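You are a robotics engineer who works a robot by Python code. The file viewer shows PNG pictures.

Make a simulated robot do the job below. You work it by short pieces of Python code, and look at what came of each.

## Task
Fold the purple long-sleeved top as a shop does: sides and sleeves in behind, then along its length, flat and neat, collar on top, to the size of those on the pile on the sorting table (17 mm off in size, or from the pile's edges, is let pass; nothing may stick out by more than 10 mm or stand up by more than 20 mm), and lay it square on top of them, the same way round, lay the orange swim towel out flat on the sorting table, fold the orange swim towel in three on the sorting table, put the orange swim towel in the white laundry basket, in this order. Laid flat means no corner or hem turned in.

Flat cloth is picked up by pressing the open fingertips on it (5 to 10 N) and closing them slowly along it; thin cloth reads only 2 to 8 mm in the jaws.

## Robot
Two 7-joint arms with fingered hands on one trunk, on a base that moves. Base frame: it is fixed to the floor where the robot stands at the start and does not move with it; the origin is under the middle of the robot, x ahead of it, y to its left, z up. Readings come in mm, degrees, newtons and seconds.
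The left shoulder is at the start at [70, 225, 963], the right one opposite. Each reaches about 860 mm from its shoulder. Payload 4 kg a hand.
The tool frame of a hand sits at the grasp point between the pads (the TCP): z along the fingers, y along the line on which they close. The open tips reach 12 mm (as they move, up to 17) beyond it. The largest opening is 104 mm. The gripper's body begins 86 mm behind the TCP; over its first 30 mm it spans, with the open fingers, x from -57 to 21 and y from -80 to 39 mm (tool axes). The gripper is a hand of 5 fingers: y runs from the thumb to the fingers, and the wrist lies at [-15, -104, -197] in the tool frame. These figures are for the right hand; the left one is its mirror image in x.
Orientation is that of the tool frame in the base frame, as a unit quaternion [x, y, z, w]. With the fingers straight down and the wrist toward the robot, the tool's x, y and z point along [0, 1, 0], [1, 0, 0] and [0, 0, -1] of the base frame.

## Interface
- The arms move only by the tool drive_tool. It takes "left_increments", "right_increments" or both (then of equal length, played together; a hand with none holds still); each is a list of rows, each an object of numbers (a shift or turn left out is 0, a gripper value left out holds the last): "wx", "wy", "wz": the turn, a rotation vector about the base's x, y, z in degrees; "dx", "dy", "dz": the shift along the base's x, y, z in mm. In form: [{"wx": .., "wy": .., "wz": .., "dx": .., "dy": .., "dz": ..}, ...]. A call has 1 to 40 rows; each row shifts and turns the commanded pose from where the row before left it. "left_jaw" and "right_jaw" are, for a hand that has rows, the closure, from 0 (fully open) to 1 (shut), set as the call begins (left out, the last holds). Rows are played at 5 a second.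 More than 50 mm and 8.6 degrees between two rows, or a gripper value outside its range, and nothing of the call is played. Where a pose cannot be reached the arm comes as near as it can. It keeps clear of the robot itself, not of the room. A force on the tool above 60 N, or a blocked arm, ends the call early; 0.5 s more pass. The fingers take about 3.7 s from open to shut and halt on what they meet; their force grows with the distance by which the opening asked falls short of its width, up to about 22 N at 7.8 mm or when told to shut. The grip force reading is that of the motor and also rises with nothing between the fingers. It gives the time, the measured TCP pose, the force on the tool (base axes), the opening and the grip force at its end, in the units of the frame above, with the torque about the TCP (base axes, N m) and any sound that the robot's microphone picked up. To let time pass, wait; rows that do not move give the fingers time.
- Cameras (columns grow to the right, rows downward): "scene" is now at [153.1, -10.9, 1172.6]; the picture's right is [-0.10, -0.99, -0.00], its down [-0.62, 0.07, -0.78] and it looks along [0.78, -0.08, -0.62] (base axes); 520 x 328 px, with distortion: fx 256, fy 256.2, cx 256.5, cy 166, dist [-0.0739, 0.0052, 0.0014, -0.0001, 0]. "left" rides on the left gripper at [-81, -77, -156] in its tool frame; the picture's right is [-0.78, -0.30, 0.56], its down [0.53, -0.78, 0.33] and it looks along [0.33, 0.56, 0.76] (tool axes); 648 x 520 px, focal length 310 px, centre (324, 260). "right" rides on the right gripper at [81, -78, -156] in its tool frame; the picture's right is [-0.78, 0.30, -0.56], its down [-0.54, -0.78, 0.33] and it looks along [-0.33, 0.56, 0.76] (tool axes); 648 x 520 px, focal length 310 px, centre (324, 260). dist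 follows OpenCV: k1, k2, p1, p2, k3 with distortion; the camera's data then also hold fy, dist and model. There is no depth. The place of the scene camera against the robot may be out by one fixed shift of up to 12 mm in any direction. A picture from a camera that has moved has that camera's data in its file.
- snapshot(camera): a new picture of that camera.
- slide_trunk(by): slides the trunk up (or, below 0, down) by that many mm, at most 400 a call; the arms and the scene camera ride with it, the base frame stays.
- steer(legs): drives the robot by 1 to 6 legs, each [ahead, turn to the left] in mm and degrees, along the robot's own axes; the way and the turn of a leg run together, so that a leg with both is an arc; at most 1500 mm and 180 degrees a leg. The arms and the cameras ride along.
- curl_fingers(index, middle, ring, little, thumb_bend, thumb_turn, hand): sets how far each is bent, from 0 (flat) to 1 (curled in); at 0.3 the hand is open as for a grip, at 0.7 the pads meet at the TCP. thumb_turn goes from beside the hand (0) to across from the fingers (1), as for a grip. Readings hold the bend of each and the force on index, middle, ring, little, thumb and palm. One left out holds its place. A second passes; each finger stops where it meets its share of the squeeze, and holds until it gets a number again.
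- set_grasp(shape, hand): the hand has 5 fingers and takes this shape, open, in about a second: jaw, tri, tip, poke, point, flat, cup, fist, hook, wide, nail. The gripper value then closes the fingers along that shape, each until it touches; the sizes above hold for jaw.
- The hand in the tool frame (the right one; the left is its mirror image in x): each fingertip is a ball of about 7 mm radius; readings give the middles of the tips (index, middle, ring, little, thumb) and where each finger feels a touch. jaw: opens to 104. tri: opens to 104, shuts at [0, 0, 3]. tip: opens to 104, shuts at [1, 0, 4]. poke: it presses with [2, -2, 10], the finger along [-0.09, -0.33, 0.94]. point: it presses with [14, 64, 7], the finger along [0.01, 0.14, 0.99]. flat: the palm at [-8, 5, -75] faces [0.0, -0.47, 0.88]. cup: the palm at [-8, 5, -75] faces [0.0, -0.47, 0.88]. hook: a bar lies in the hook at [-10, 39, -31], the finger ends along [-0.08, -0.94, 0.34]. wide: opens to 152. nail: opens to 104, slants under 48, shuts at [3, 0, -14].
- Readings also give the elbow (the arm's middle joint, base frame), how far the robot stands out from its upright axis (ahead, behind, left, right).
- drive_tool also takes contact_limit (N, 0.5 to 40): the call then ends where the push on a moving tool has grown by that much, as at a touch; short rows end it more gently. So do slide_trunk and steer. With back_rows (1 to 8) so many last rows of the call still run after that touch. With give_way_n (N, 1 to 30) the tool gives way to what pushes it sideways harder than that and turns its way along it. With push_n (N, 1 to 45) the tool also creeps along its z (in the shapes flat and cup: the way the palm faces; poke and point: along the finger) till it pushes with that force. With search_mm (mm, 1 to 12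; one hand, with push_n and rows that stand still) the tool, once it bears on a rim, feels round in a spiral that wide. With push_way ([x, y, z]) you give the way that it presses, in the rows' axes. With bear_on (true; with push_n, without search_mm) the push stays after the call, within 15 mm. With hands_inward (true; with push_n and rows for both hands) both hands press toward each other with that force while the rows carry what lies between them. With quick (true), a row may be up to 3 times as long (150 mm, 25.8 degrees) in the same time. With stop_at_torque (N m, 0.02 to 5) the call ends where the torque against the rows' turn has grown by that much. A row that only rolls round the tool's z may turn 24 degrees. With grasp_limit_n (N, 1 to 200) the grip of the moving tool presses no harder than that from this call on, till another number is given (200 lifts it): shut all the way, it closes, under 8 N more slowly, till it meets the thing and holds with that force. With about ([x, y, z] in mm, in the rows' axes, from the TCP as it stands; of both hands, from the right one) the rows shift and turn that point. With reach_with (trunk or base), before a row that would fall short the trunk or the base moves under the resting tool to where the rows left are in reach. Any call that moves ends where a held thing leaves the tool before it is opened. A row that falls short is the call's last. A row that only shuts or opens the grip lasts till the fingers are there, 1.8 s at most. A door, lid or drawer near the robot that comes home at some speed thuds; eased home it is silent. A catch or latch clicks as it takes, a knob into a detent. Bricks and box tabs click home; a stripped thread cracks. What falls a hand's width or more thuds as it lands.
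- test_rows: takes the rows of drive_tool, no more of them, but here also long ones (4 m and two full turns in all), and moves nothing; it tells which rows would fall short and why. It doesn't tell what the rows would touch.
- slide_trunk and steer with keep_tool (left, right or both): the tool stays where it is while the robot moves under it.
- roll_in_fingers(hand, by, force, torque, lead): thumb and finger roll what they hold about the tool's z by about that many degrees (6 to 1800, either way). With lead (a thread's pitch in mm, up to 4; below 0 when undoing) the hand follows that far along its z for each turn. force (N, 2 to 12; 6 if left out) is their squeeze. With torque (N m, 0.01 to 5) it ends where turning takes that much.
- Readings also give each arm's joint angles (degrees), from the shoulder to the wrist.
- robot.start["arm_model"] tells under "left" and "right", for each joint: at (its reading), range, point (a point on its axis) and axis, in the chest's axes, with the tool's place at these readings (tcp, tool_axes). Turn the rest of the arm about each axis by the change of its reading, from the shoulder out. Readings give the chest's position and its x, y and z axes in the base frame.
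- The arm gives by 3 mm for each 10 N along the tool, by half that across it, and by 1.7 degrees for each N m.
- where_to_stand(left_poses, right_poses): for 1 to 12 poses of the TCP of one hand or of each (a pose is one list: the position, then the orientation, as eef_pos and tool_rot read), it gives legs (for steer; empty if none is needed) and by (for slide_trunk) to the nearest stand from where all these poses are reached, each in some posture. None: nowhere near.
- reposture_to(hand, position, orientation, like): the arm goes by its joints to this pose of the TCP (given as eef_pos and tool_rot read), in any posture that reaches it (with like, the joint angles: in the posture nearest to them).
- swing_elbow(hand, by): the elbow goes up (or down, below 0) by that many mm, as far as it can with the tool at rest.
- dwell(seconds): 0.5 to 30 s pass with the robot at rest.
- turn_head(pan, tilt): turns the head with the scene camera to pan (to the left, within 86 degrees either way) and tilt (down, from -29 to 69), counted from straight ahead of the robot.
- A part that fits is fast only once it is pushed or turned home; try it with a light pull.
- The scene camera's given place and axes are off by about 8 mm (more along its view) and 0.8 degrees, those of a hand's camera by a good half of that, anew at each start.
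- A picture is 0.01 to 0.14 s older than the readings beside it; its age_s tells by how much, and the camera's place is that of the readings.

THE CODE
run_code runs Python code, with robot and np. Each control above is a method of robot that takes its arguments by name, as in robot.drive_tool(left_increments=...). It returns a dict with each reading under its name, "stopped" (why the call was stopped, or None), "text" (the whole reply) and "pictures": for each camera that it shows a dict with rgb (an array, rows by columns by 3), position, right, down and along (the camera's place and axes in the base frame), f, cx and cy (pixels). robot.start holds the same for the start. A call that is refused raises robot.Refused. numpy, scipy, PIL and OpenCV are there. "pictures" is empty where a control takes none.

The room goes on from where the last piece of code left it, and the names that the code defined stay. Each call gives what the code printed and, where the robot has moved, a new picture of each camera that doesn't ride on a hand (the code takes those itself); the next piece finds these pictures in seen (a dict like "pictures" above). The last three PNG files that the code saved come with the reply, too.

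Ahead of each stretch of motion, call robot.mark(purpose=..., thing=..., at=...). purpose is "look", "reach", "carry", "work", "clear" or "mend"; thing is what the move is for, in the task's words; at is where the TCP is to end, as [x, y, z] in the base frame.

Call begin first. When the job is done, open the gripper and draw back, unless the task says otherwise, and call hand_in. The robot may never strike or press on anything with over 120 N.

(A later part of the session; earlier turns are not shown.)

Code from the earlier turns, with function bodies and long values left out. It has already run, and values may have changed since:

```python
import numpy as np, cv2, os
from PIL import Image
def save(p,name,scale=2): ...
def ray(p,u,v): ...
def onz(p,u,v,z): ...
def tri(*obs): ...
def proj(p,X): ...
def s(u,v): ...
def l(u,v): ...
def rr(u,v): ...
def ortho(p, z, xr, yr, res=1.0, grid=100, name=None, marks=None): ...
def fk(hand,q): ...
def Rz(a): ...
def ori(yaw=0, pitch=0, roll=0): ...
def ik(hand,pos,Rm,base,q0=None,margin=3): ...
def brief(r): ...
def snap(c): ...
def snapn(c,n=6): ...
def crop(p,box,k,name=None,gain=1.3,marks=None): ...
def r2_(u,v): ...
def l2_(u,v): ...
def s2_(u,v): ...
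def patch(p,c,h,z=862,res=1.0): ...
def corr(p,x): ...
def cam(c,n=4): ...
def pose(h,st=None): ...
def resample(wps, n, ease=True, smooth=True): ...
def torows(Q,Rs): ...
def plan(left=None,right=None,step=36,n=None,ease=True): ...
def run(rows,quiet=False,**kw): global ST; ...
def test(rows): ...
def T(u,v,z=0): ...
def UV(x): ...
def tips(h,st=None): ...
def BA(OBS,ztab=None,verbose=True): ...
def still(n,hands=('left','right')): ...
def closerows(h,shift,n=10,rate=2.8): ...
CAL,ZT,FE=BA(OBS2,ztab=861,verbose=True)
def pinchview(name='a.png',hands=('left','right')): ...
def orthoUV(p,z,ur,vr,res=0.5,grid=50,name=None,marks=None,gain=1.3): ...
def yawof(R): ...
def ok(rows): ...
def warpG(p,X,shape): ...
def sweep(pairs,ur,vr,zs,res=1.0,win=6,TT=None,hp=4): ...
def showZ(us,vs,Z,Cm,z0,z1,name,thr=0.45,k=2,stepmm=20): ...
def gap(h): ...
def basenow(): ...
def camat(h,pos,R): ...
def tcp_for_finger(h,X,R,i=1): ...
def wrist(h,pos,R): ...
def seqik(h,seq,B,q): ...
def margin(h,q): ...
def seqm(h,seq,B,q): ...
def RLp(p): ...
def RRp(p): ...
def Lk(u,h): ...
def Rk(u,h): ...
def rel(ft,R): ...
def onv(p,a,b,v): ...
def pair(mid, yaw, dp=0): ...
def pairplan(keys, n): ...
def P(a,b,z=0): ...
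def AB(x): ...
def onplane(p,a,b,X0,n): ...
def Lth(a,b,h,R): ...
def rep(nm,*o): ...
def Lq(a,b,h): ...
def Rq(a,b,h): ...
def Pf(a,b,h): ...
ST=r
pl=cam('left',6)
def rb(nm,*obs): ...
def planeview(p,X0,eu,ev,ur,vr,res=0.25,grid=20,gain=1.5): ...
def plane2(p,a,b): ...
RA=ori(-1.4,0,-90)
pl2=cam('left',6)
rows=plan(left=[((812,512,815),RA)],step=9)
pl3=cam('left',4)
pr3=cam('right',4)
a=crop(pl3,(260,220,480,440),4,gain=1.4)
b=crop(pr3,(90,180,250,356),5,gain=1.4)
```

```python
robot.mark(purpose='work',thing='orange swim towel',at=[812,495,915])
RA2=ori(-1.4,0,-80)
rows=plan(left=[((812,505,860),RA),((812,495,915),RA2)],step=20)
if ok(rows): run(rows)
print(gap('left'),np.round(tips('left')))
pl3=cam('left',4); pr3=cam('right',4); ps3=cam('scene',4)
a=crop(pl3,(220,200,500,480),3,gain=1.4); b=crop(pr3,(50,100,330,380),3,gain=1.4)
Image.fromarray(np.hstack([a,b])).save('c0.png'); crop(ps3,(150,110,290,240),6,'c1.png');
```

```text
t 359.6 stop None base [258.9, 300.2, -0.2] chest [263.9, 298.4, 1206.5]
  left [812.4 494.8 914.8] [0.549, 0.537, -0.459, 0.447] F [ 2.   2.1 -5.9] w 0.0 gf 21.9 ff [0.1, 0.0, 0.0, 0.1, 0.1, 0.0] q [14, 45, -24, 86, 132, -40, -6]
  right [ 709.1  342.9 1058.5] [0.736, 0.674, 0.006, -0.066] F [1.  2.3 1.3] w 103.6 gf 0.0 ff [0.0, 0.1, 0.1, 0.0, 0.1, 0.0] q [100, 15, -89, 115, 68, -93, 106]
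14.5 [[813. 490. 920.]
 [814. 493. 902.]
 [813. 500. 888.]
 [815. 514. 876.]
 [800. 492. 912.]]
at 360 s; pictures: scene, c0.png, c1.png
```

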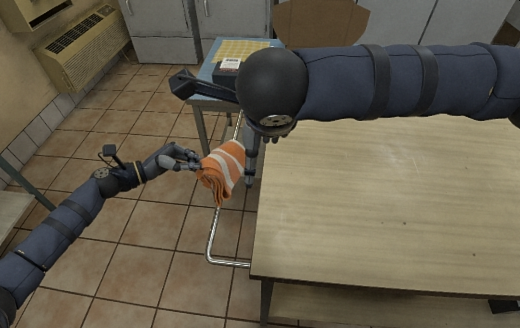

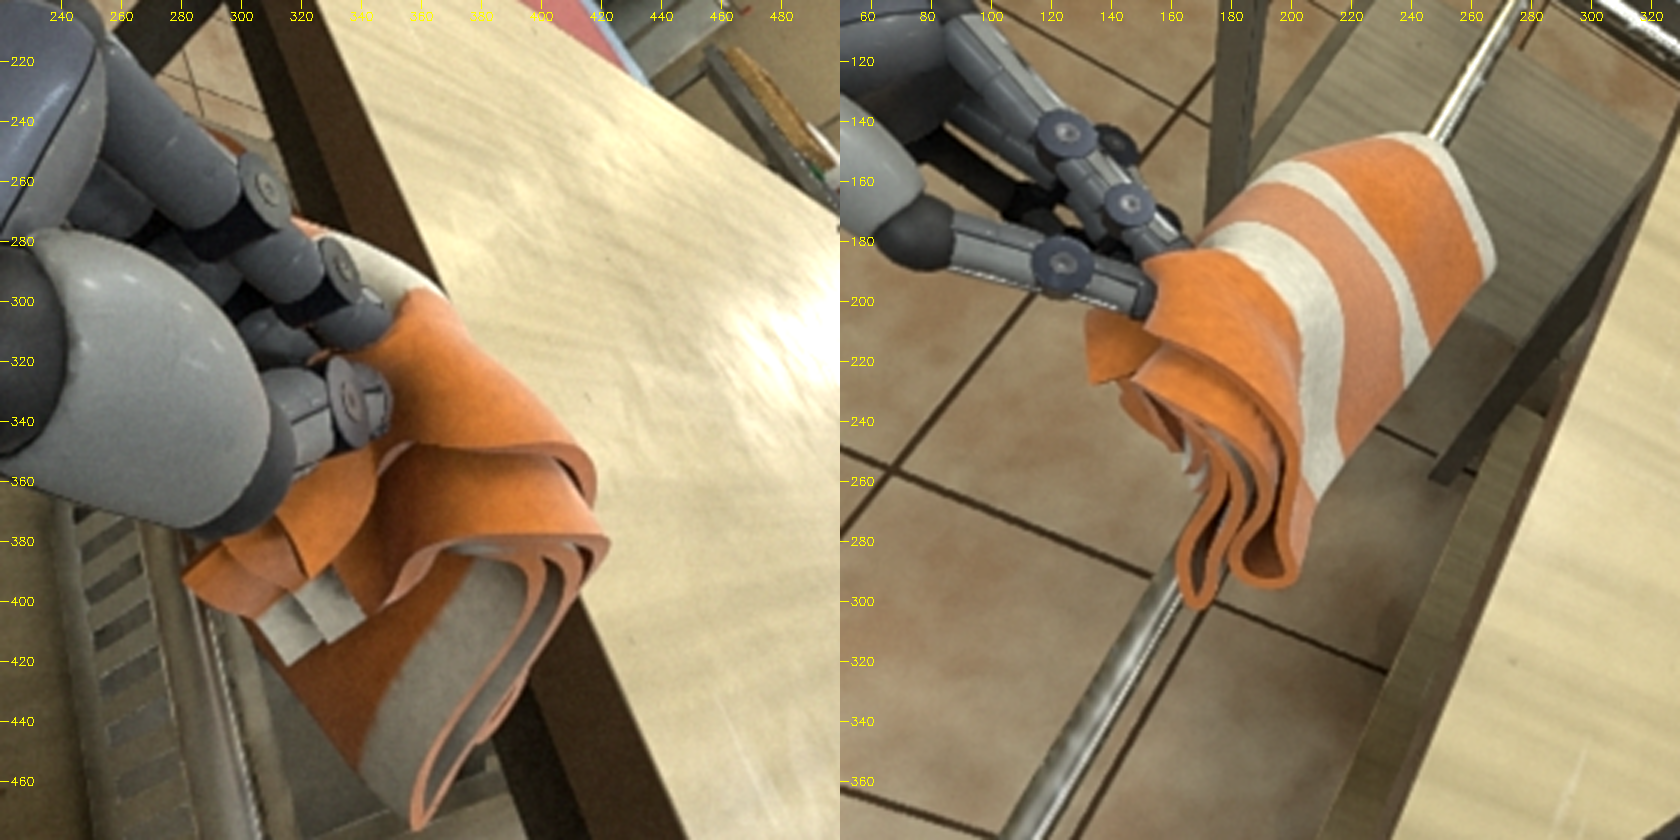

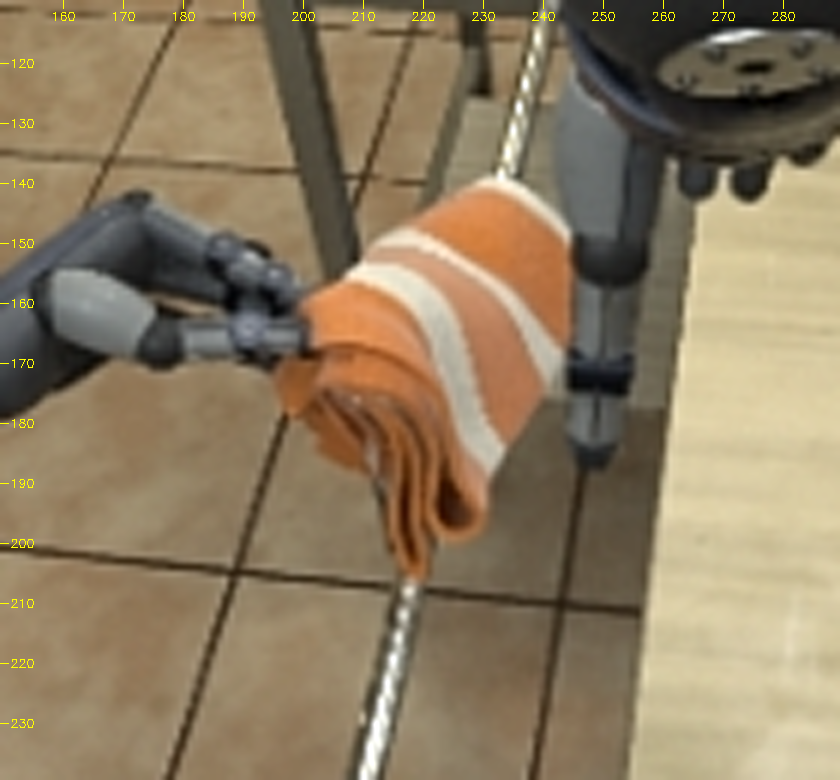

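```python
s0=corr(robot.start['pictures']['scene'],CAL['scene'])
crop(s0,(180,155,360,300),6,'c0.png',gain=1.8)
crop(pl2,(210,340,440,520),5,'c1.png',gain=1.8)
crop(pl,(560,40,648,220),5,'c2.png',gain=1.8);
```

```text
at 360 s; pictures: c0.png, c1.png, c2.png
```

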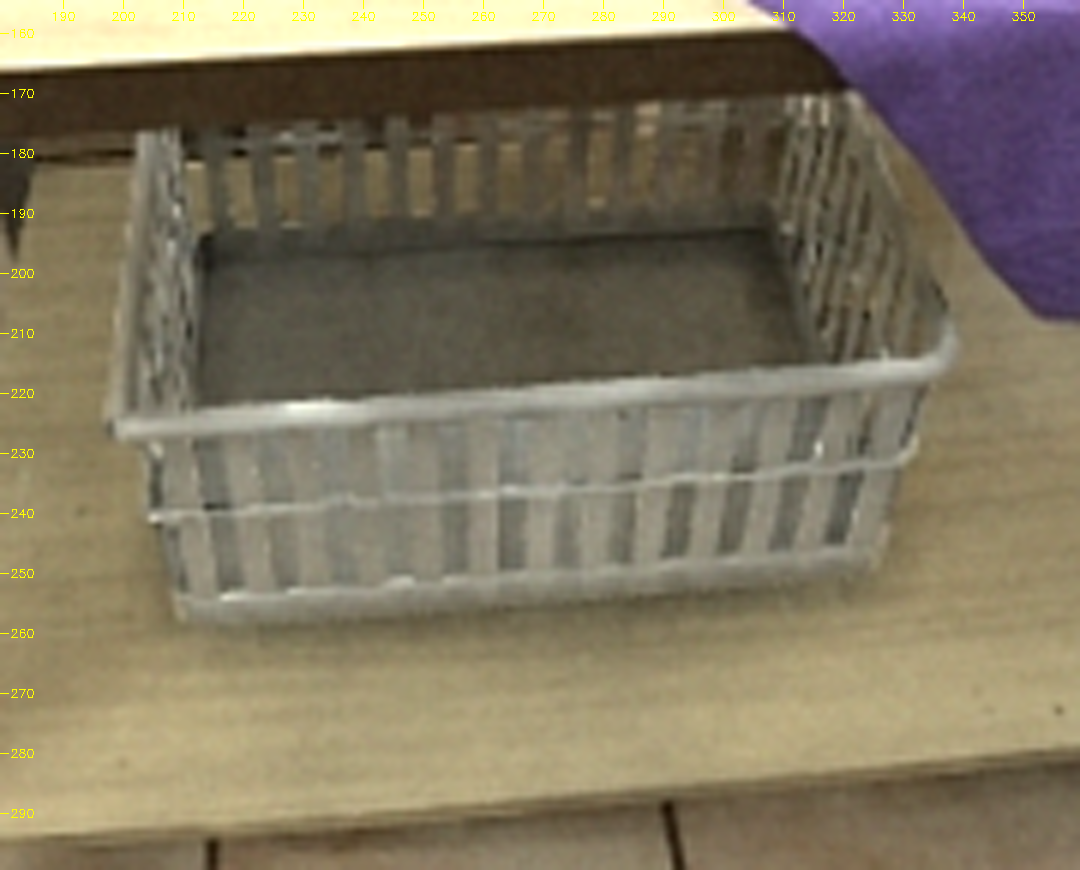

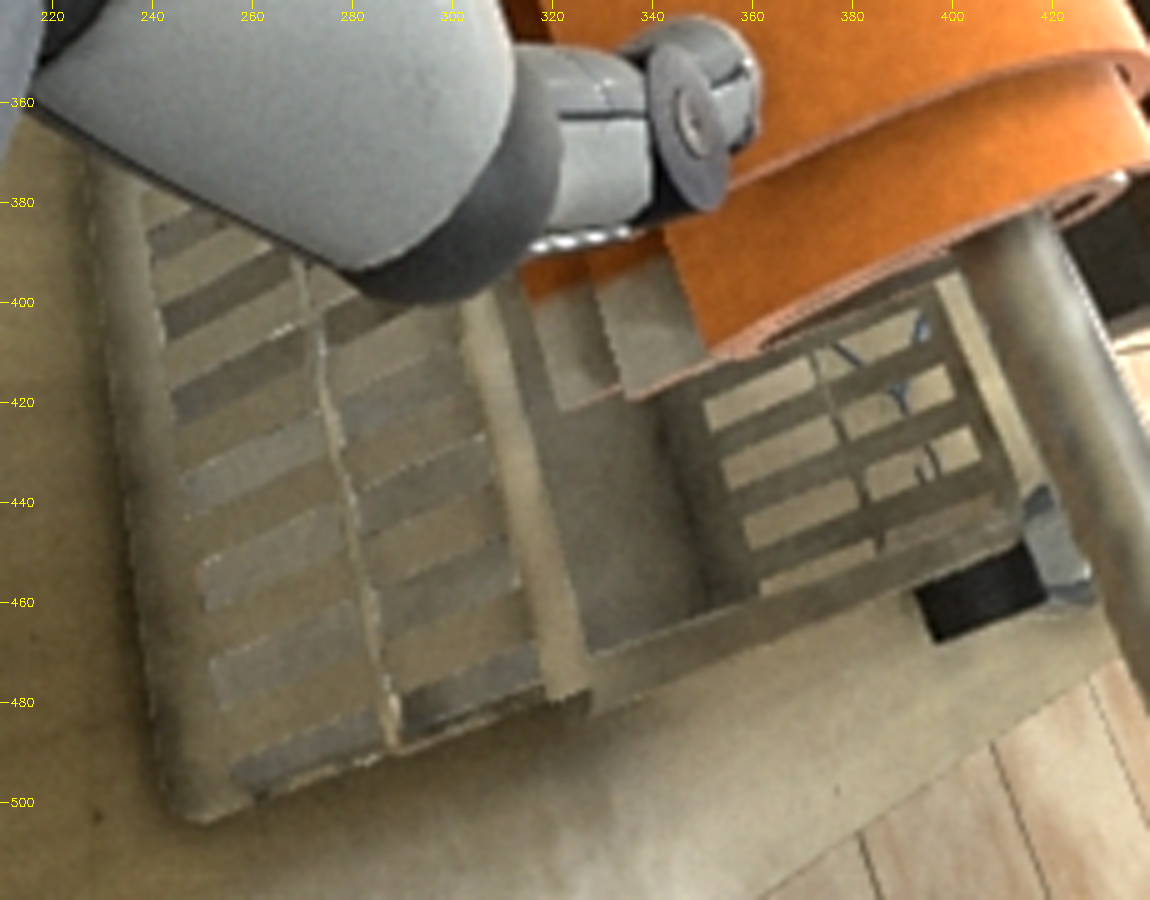

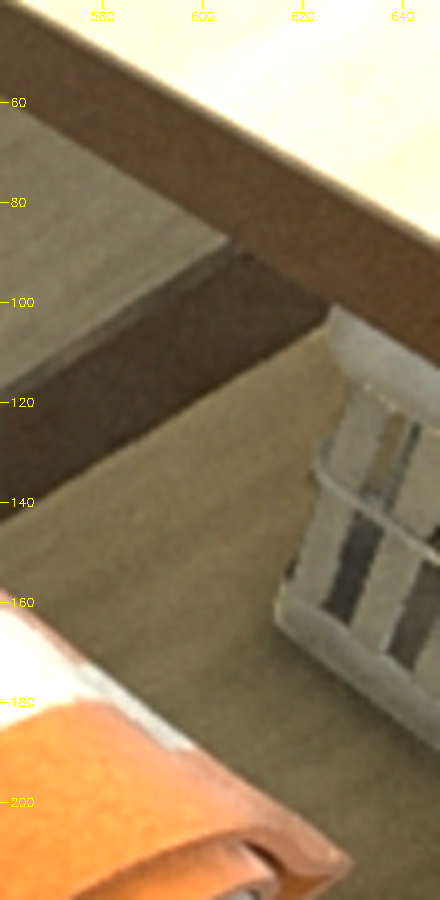

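```python
rb('rim FL',(s0,199,225),(pl2,326,476))
rb('rim FR',(s0,337,214),(pl2,412,443))
X=rb('bottom FL',(s0,209,257),(pl2,249,504))
zs=X[2]
for nm,p_,u,v in [('bot FR',s0,325,249),('in BL',s0,212,197),('in BR',s0,307,193),('out BL',pl,615,163),('shelf edge',s0,190,293.5),('shelf edge',s0,350,280.5),('shelf edge',pl2,370,514),('shelf edge',pl2,430,472)]:
    print(nm,np.round(onz(p_,u,v,zs)))
```

```text
rim FL [715. 138. 486.] [0.6, 1.3]
rim FR [ 710. -344.  483.] [0.6, 0.7]
bottom FL [718. 130. 280.] [0.3, 0.6]
bot FR [ 704. -334.  280.]
in BL [1047.  129.  280.]
in BR [1025. -341.  280.]
out BL [1042.  127.  280.]
shelf edge [577. 192. 280.]
shelf edge [ 563. -386.  280.]
shelf edge [ 582. -324.  280.]
shelf edge [ 573. -940.  280.]
at 360 s; pictures: none, as the robot has not moved
```

```python
B=basenow(); qL=np.array(ST['left_joint angles']); qR=np.array(ST['right_joint angles'])
RLa=ori(45,0,-80); RRa=ori(-45,0,80)
Lw=[((825,480,1100),ori(10,0,-80)),((850,430,1210),ori(30,0,-80)),((860,360,1240),RLa)]
Rw=[((730,240,1080),ori(-10,0,35)),((760,150,1130),RRa)]
print(seqm('left',[(i,p_,R_) for i,(p_,R_) in enumerate(Lw)],B,qL)); print(seqm('right',[(i,p_,R_) for i,(p_,R_) in enumerate(Rw)],B,qR))
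rows=plan(left=Lw,right=Rw,step=28); print(len(rows['left_increments']),ok(rows))
```

```text
[(0, 0, 31, 112, 58), (1, 0, 18, 125, 103), (2, 0, 19, 124, 115)]
[(0, 0, 9, 135, 112), (1, 35, 3, 140, 104)]
right hand would fall short: row 12, 13, 14, 15, 18 (row 12: joint 4 at its end (1 is at the shoulder); short by 6.0 mm and 3.0 degrees; the last pose is in reach with the trunk moved by 50.0 mm; with reach_with the robot looks for a place from which the rows are in reach)
left fingertips at the last pose, as now bent (base frame): [[864.0, 358.0, 1245.0], [862.0, 361.0, 1226.0], [856.0, 364.0, 12
18 False
at 360 s; pictures: scene
```

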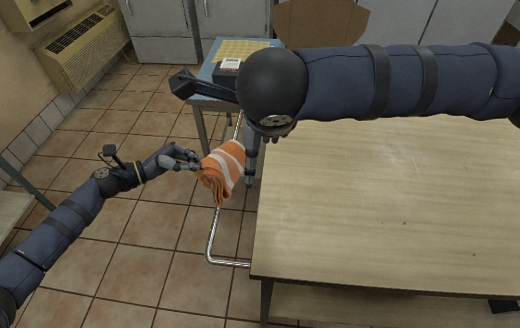

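```python
robot.mark(purpose='carry',thing='orange swim towel',at=[812,495,1145])
ST=robot.slide_trunk(by=230); brief(ST); print(gap('left'))
B=basenow(); qL=np.array(ST['left_joint angles']); qR=np.array(ST['right_joint angles'])
RLa=ori(40,0,-80); RRa=ori(-35,0,75)
Lw=[((840,450,1280),ori(15,0,-80)),((870,360,1380),RLa)]
Rw=[((750,250,1280),ori(-10,0,35)),((800,140,1260),RRa)]
print(seqm('left',[(i,p_,R_) for i,(p_,R_) in enumerate(Lw)],B,qL)); print(seqm('right',[(i,p_,R_) for i,(p_,R_) in enumerate(Rw)],B,qR))
rows=plan(left=Lw,right=Rw,step=28); print(len(rows['left_increments']),ok(rows))
```

```text
t 363.2 stop None base [258.9, 300.2, -0.2] chest [264.3, 298.6, 1437.5]
  left [ 812.9  495.6 1143.5] [0.548, 0.536, -0.46, 0.448] F [ 2.4  1.8 -5.2] w 0.0 gf 22.2 ff [0.1, 0.1, 0.1, 0.1, 0.0, 0.0] q [14, 45, -24, 85, 132, -40, -6]
  right [ 709.   343.5 1287.9] [0.736, 0.674, 0.006, -0.066] F [ 1.  -0.8  1. ] w 103.6 gf 0.0 ff [0.0, 0.1, 0.0, 0.0, 0.0, 0.0] q [100, 15, -89, 115, 68, -93, 106]
14.5
[(0, 0, 32, 112, 59), (1, 0, 19, 123, 86)]
[(0, 0, 13, 131, 113), (1, 0, 14, 130, 156)]
16 True
at 364 s; pictures: scene
```

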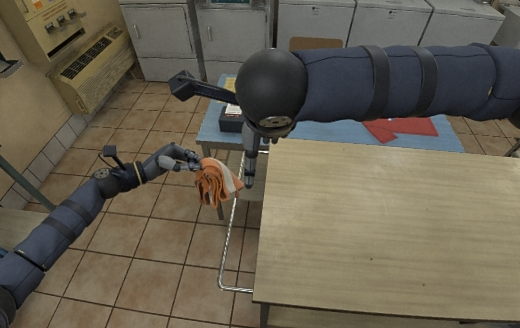

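```python
pl3=cam('left',4); pr3=cam('right',4); ps3=cam('scene',4)
a=crop(pl3,(220,220,520,520),3,gain=1.4); b=crop(pr3,(40,100,340,400),3,gain=1.4)
Image.fromarray(np.hstack([a,b])).save('c0.png'); crop(ps3,(150,120,290,240),7,'c1.png');
```

```text
at 367 s; pictures: c0.png, c1.png
```

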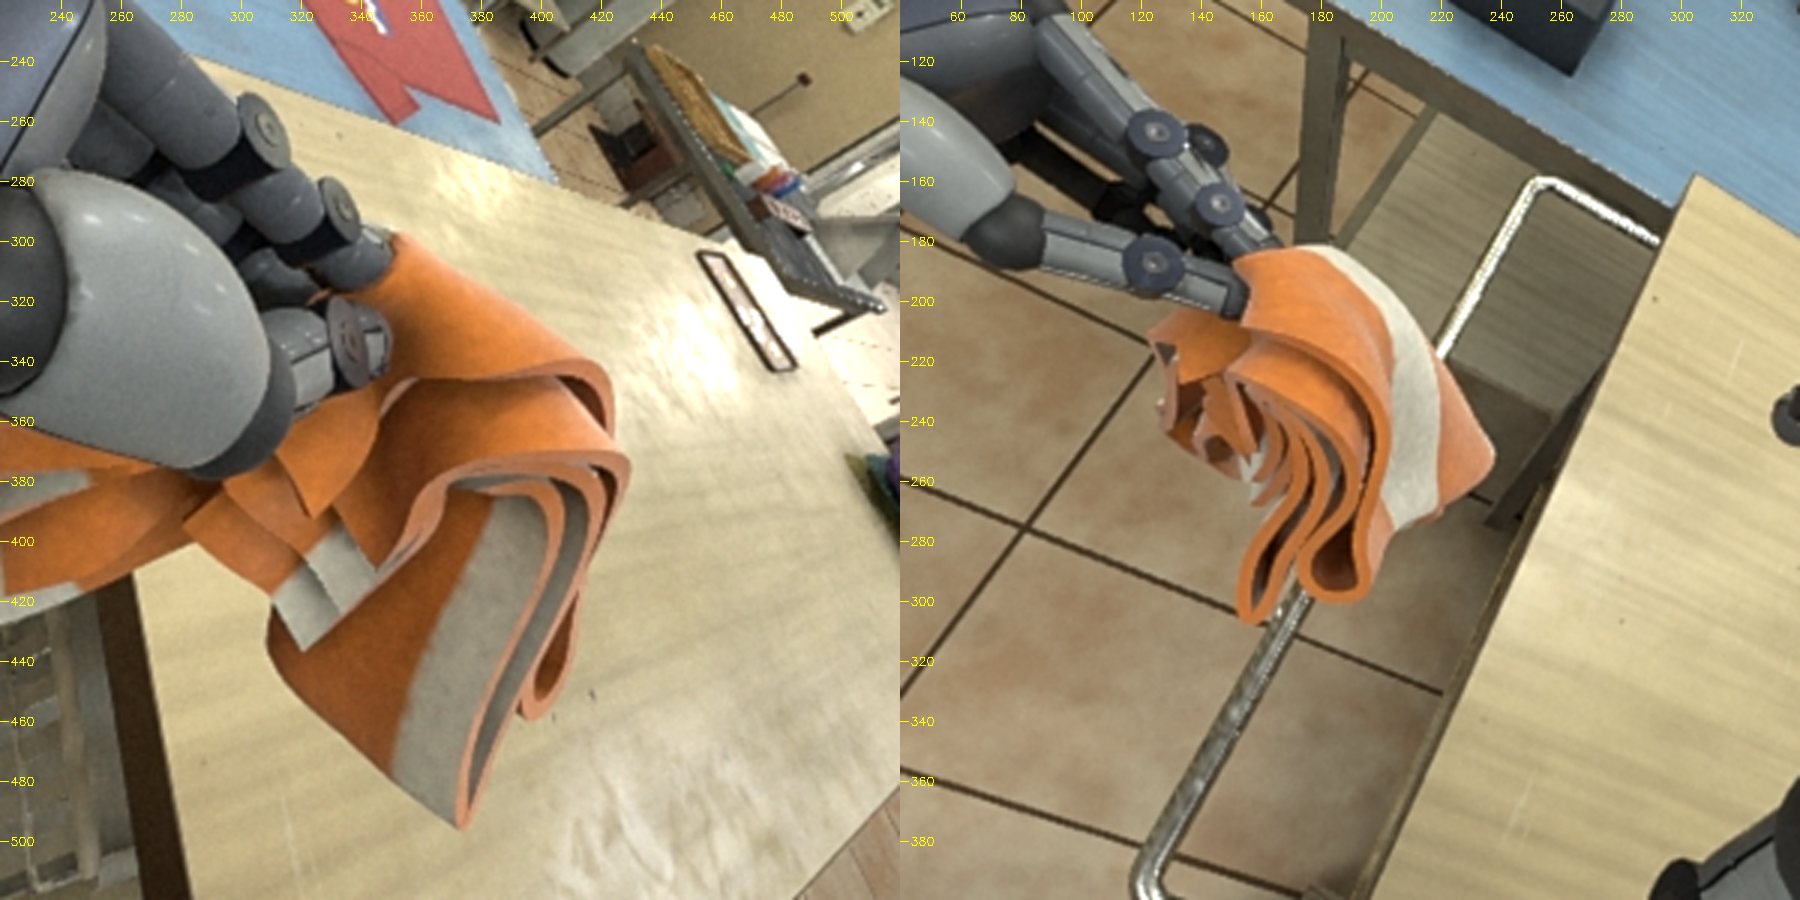

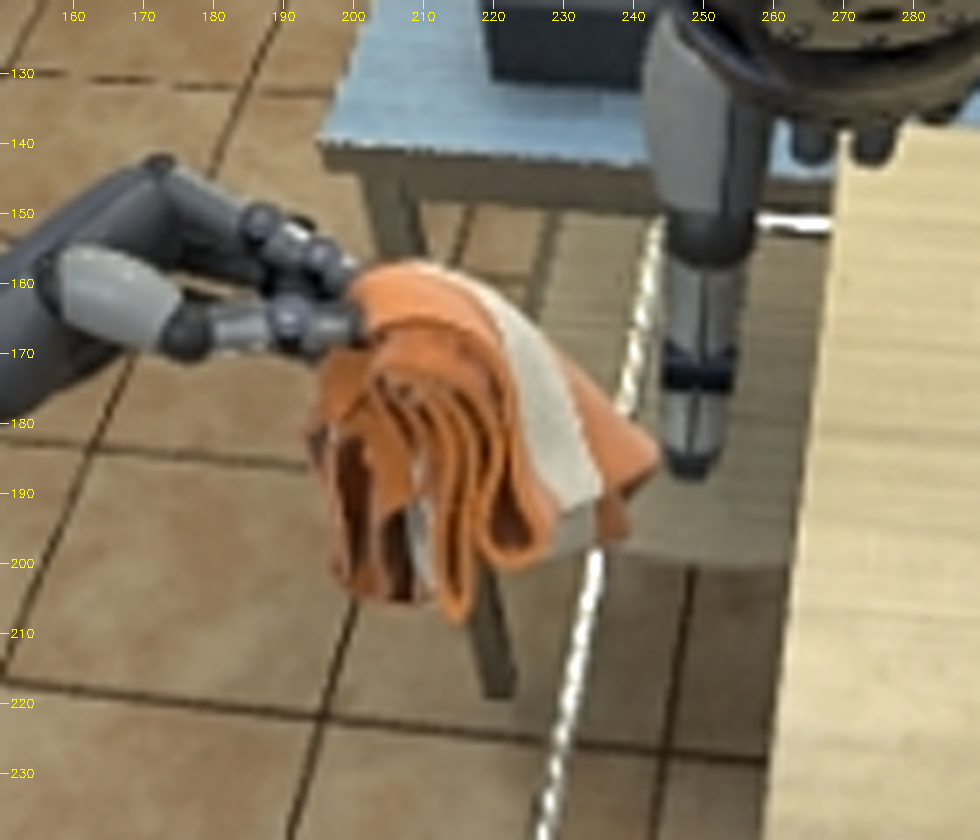

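```python
robot.mark(purpose='carry',thing='orange swim towel',at=[870,360,1380])
if ok(rows): run(rows,right_jaw=0.6)
print(gap('left'))
robot.mark(purpose='carry',thing='orange swim towel',at=[895,-40,1380])
ST=robot.steer(legs=[[0,-86],[402,0]]); brief(ST)
```

```text
t 371.3 stop None base [258.9, 300.2, -0.2] chest [263.9, 298.5, 1436.4]
  left [ 869.8  360.  1381.2] [0.325, 0.695, -0.272, 0.581] F [ 3.6  0.2 -4.4] w 0.0 gf 21.9 ff [0.0, 0.1, 0.1, 0.0, 0.0, 0.0] q [31, 13, -25, 123, 0, -67, 107]
  right [ 799.5  140.  1260.8] [0.703, 0.367, 0.54, -0.283] F [1.  2.4 1.2] w 41.6 gf 0.0 ff [0.0, 0.1, 0.0, 0.1, 0.0, 0.0] q [47, 67, -72, 130, -16, -45, 168]
14.0
t 377.6 stop None base [277.4, -90.1, -87.9] chest [278.3, -90.1, 1436.4]
  left [ 362.9 -693.2 1382.8] [0.716, 0.275, -0.599, 0.231] F [ 0.7 -4.  -4.5] w 0.0 gf 21.6 ff [0.0, 0.0, 0.0, 0.0, 0.0, 0.0] q [31, 13, -25, 123, 0, -67, 107]
  right [ 140.3 -631.8 1262.1] [0.761, -0.223, 0.585, 0.171] F [ 3.  -0.6  1.4] w 41.6 gf 0.1 ff [0.0, 0.0, 0.1, 0.0, 0.1, 0.0] q [47, 67, -72, 130, -16, -45, 168]
at 378 s; pictures: scene
```

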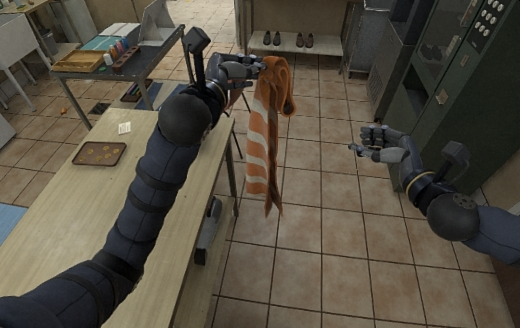

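```python
print(gap('left'),ST['left_fingertips'])
pl3=cam('left',4); pr3=cam('right',4); ps3=cam('scene',4)
save(pr3,'r.png',2); crop(pl3,(120,220,520,520),3,'c0.png',gain=1.4); crop(ps3,(200,40,330,230),6,'c1.png');
```

```text
13.1 [[-5.8, 1.1, 4.4], [12.8, -0.1, 2.8], [27.6, 0.3, -0.3], [42.1, 1.8, -12.2], [2.1, -12.0, 2.8]]
at 381 s; pictures: r.png, c0.png, c1.png
```

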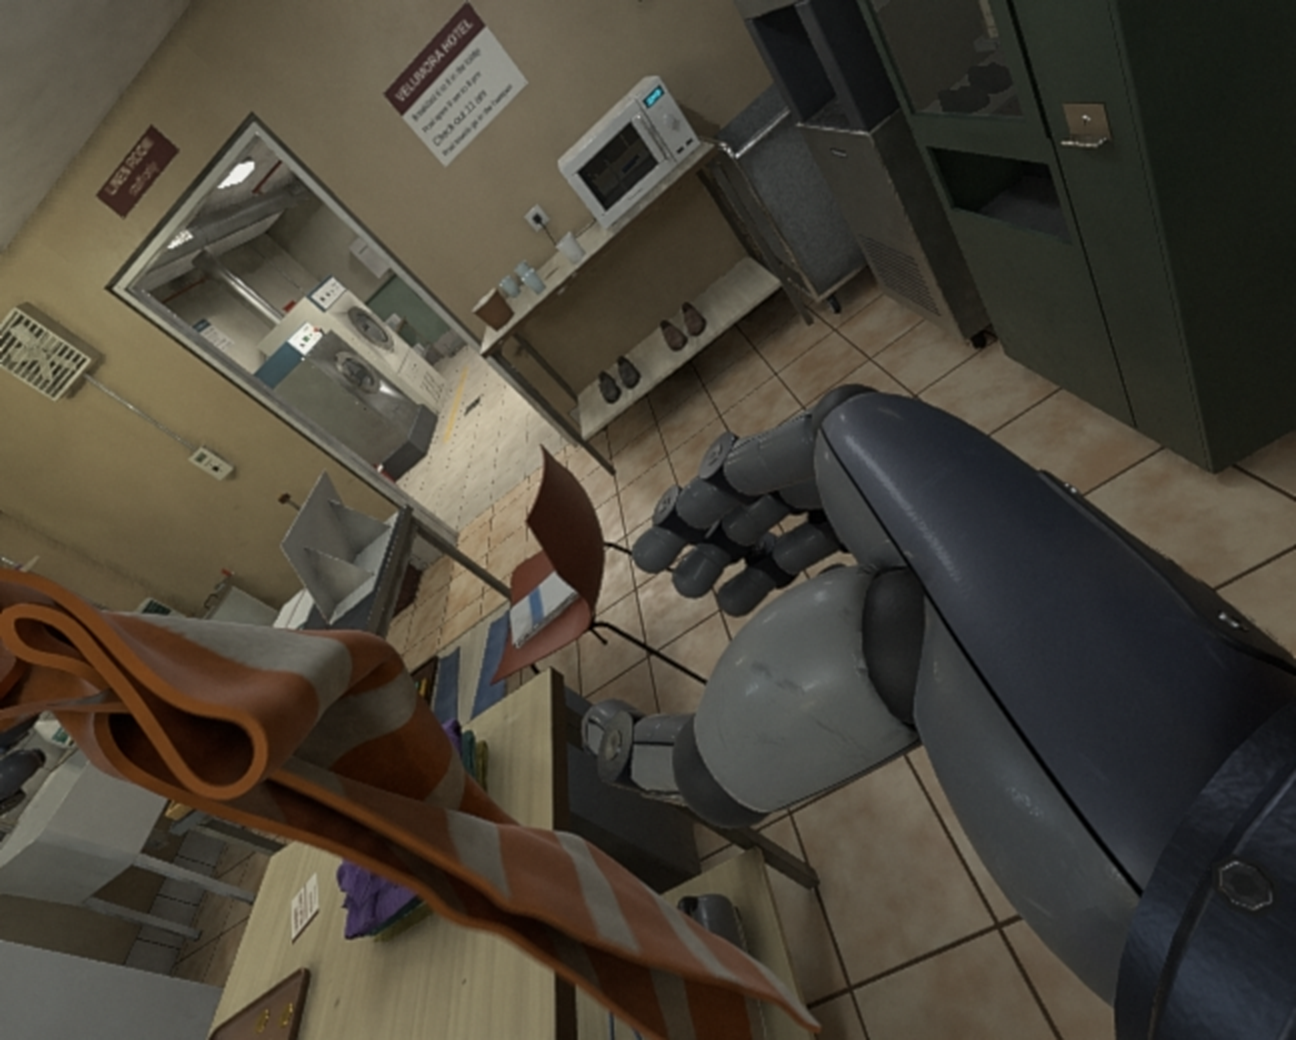

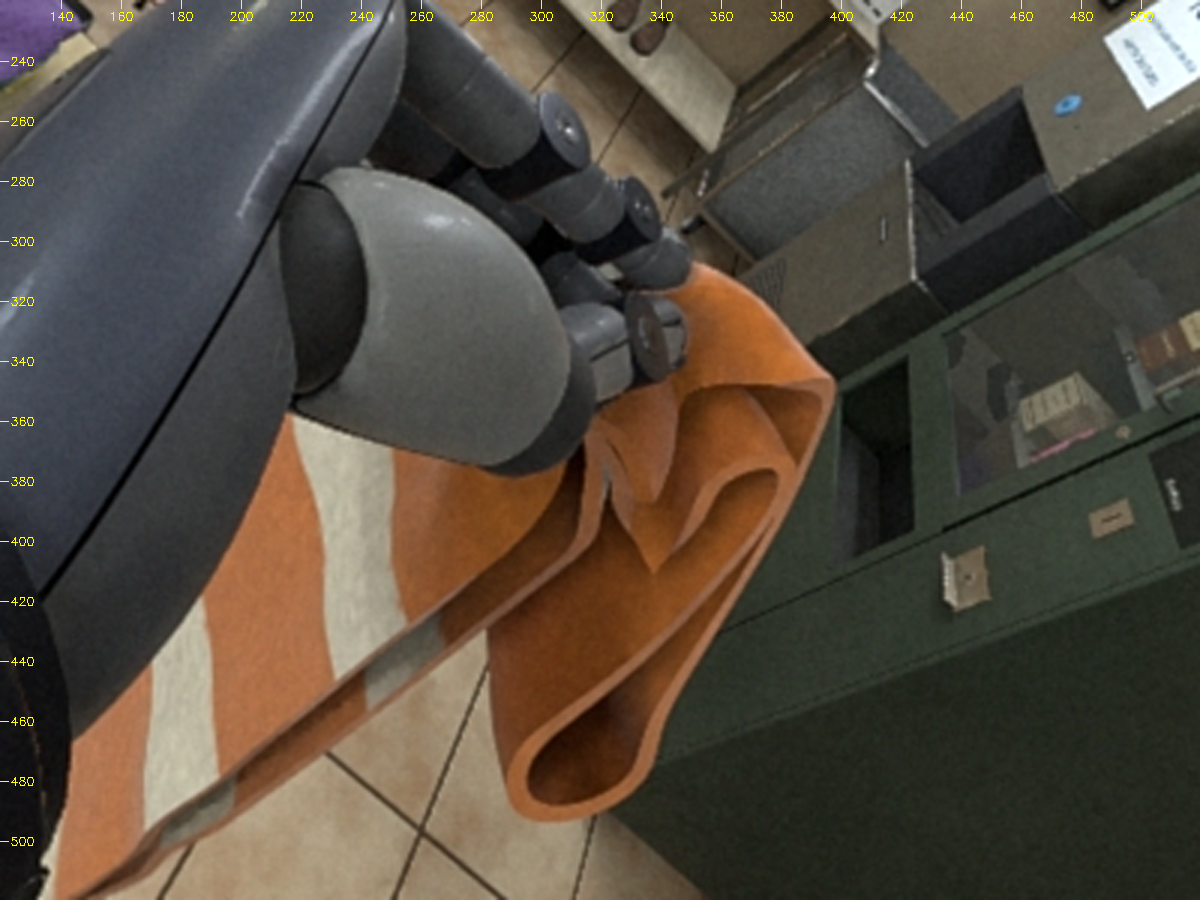

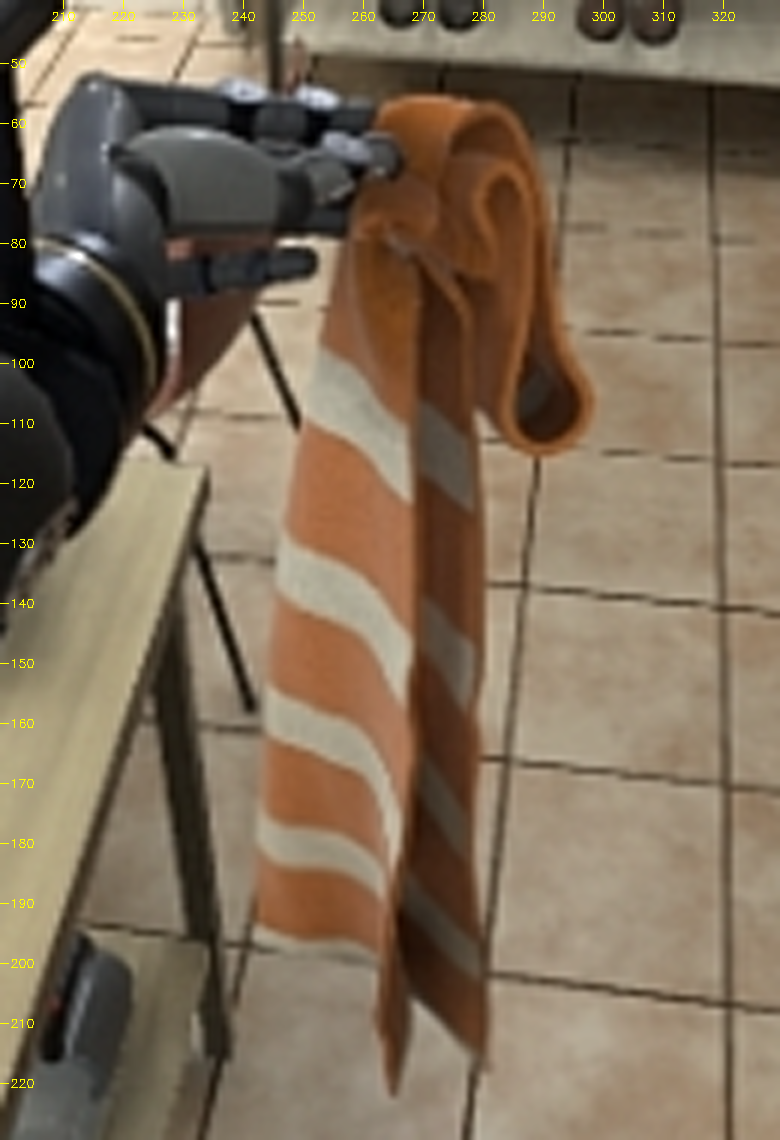

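```python
rb('bottom R',(ps3,280.5,217),(pr3,409,515)); rb('bottom R alt',(ps3,265,222),(pr3,409,515))
rb('loop bottom',(ps3,289.5,115),(pr3,122,393),(pl3,306,493))
rb('B',(ps3,281,86),(pl3,337,410)); rb('A',(ps3,271,81),(pl3,337,387)); print(np.round(tips('left')))
```

```text
bottom R [ 277. -629.  909.] [0.5, 1.4]
bottom R alt [ 327. -661.  796.] [1.2, 3.1]
loop bottom [ 288. -648. 1298.] [1.8, 5.4, 2.3]
B [ 310. -680. 1344.] [1.8, 5.3]
A [ 329. -674. 1361.] [0.2, 0.6]
[[ 360. -698. 1388.]
 [ 362. -693. 1370.]
 [ 367. -690. 1356.]
 [ 379. -682. 1344.]
 [ 353. -686. 1380.]]
at 381 s; pictures: none, as the robot has not moved
```

```python
robot.mark(purpose='carry',thing='orange swim towel',at=[885,-40,1380])
ST=robot.steer(legs=[[0,87]]); brief(ST); print(gap('left'))
ST=robot.dwell(seconds=1.0)
pl3=cam('left',4); pr3=cam('right',4); ps3=cam('scene',4)
save(pr3,'r.png',2); crop(pl3,(120,220,520,520),3,'c0.png',gain=1.4); crop(ps3,(200,40,330,230),6,'c1.png');
```

```text
t 385.5 stop None base [277.1, -94.0, -0.2] chest [278.8, -93.3, 1436.4]
  left [ 884.7  -33.5 1381.7] [0.327, 0.695, -0.273, 0.579] F [ 3.9  0.5 -3.1] w 0.0 gf 22.2 ff [0.0, 0.0, 0.0, 0.0, 0.1, 0.0] q [31, 13, -24, 123, 0, -67, 106]
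  right [ 813.7 -253.3 1261.1] [0.704, 0.366, 0.539, -0.282] F [0.2 3.  2.2] w 41.6 gf 0.1 ff [0.0, 0.1, 0.0, 0.0, 0.1, 0.0] q [47, 67, -72, 131, -16, -45, 168]
12.0
at 387 s; pictures: scene, r.png, c0.png, c1.png
```

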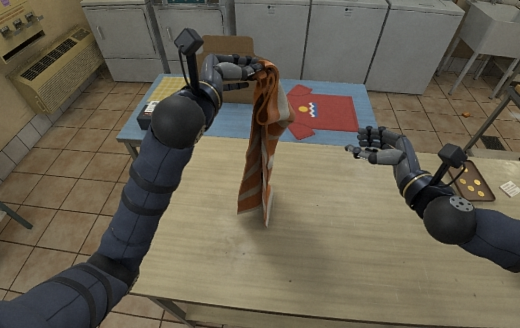

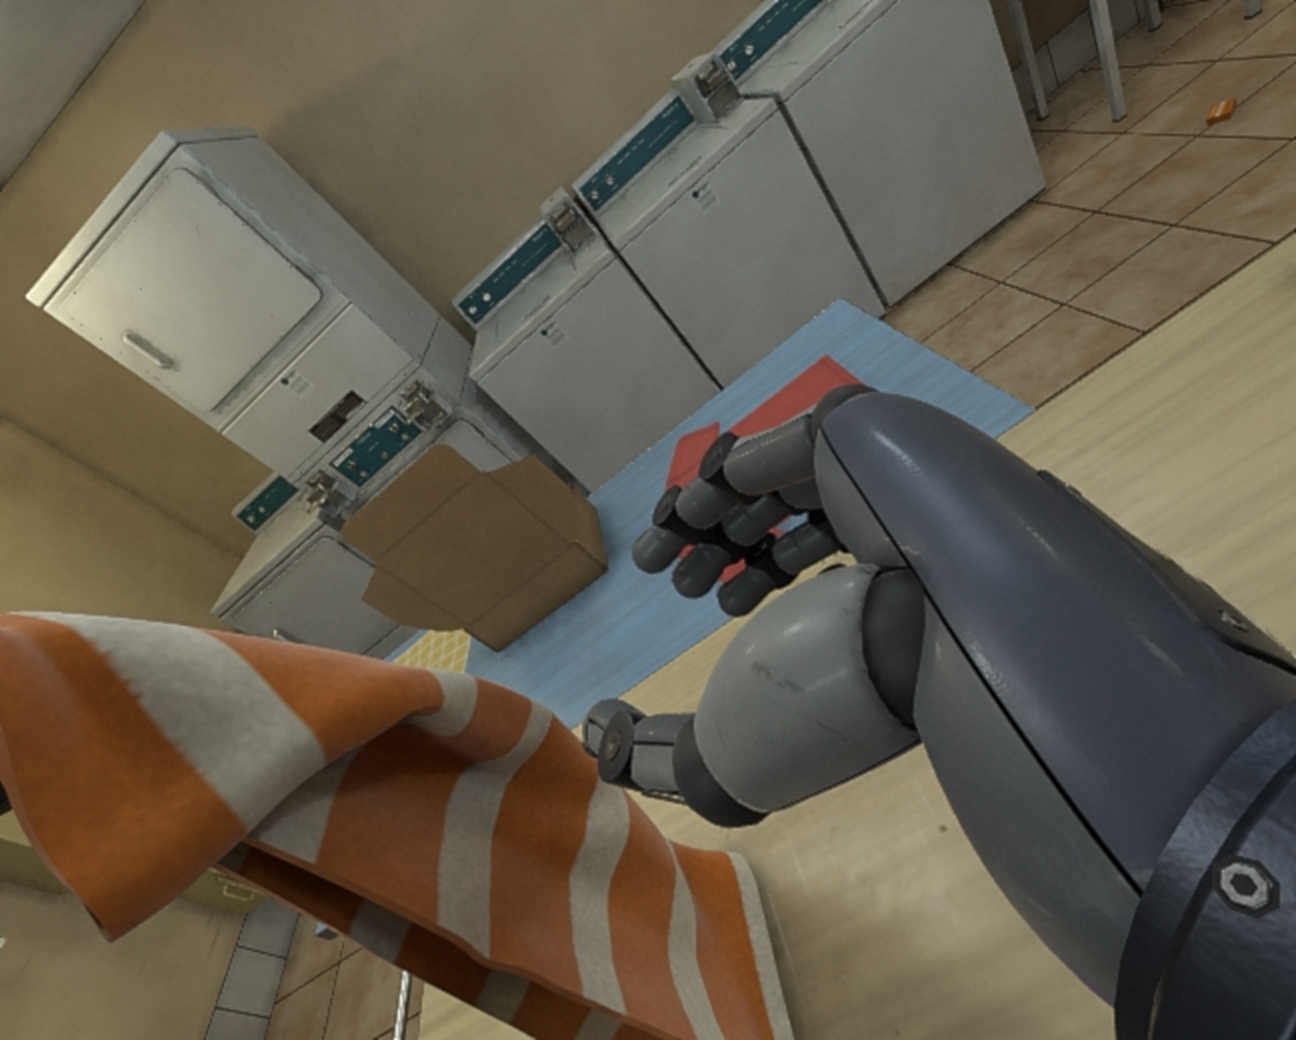

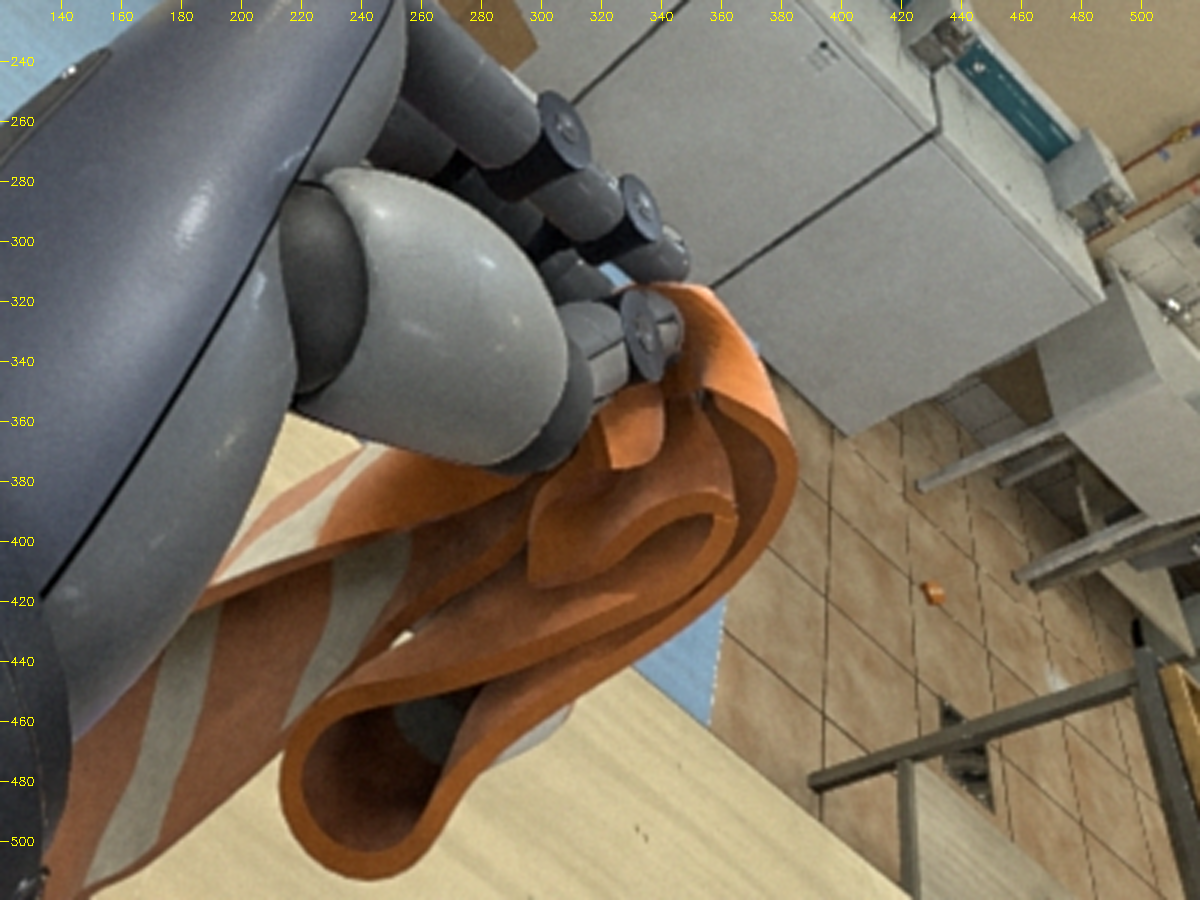

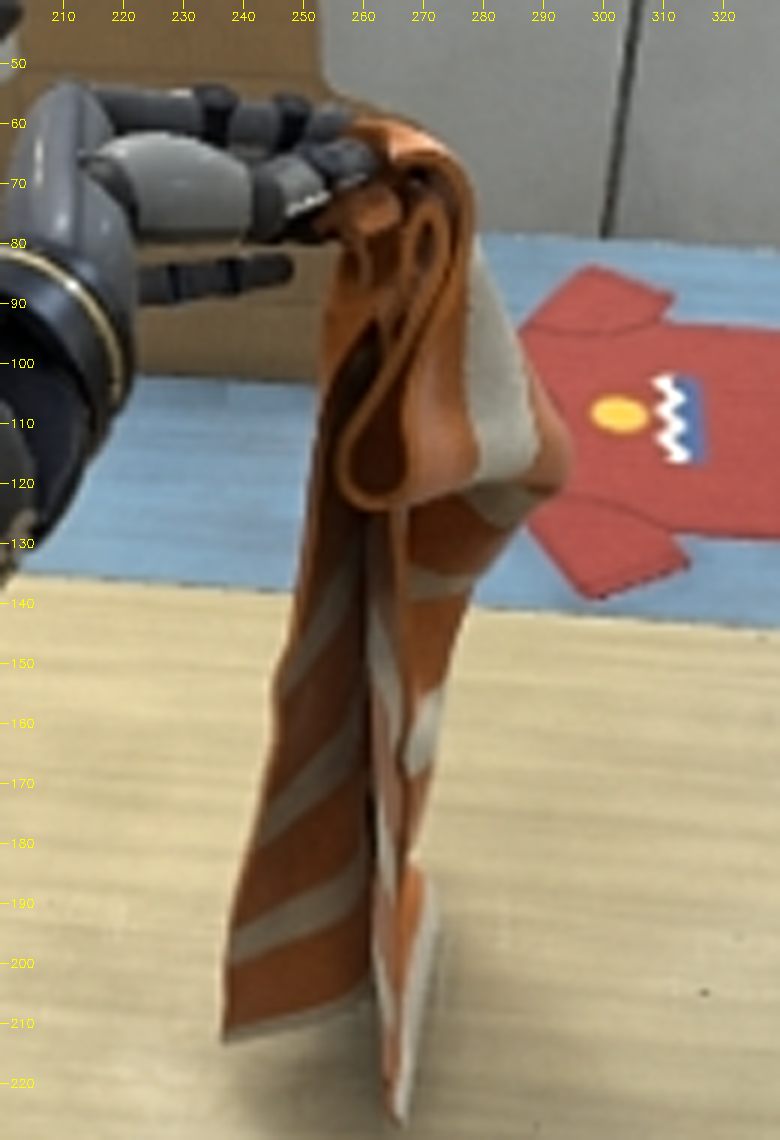

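```python
pl3=cam('left',3); pr3=cam('right',3); ps3=cam('scene',3)
a=crop(pl3,(190,300,400,520),4,gain=1.7); b=crop(pr3,(0,290,220,510),4,gain=1.7)
Image.fromarray(np.hstack([a,b])).save('c0.png'); crop(ps3,(230,50,310,140),11,'c1.png',gain=1.7);
print(robot.snapshot(camera='left').get('time'))
```

```text
None
at 389 s; pictures: c0.png, c1.png
```

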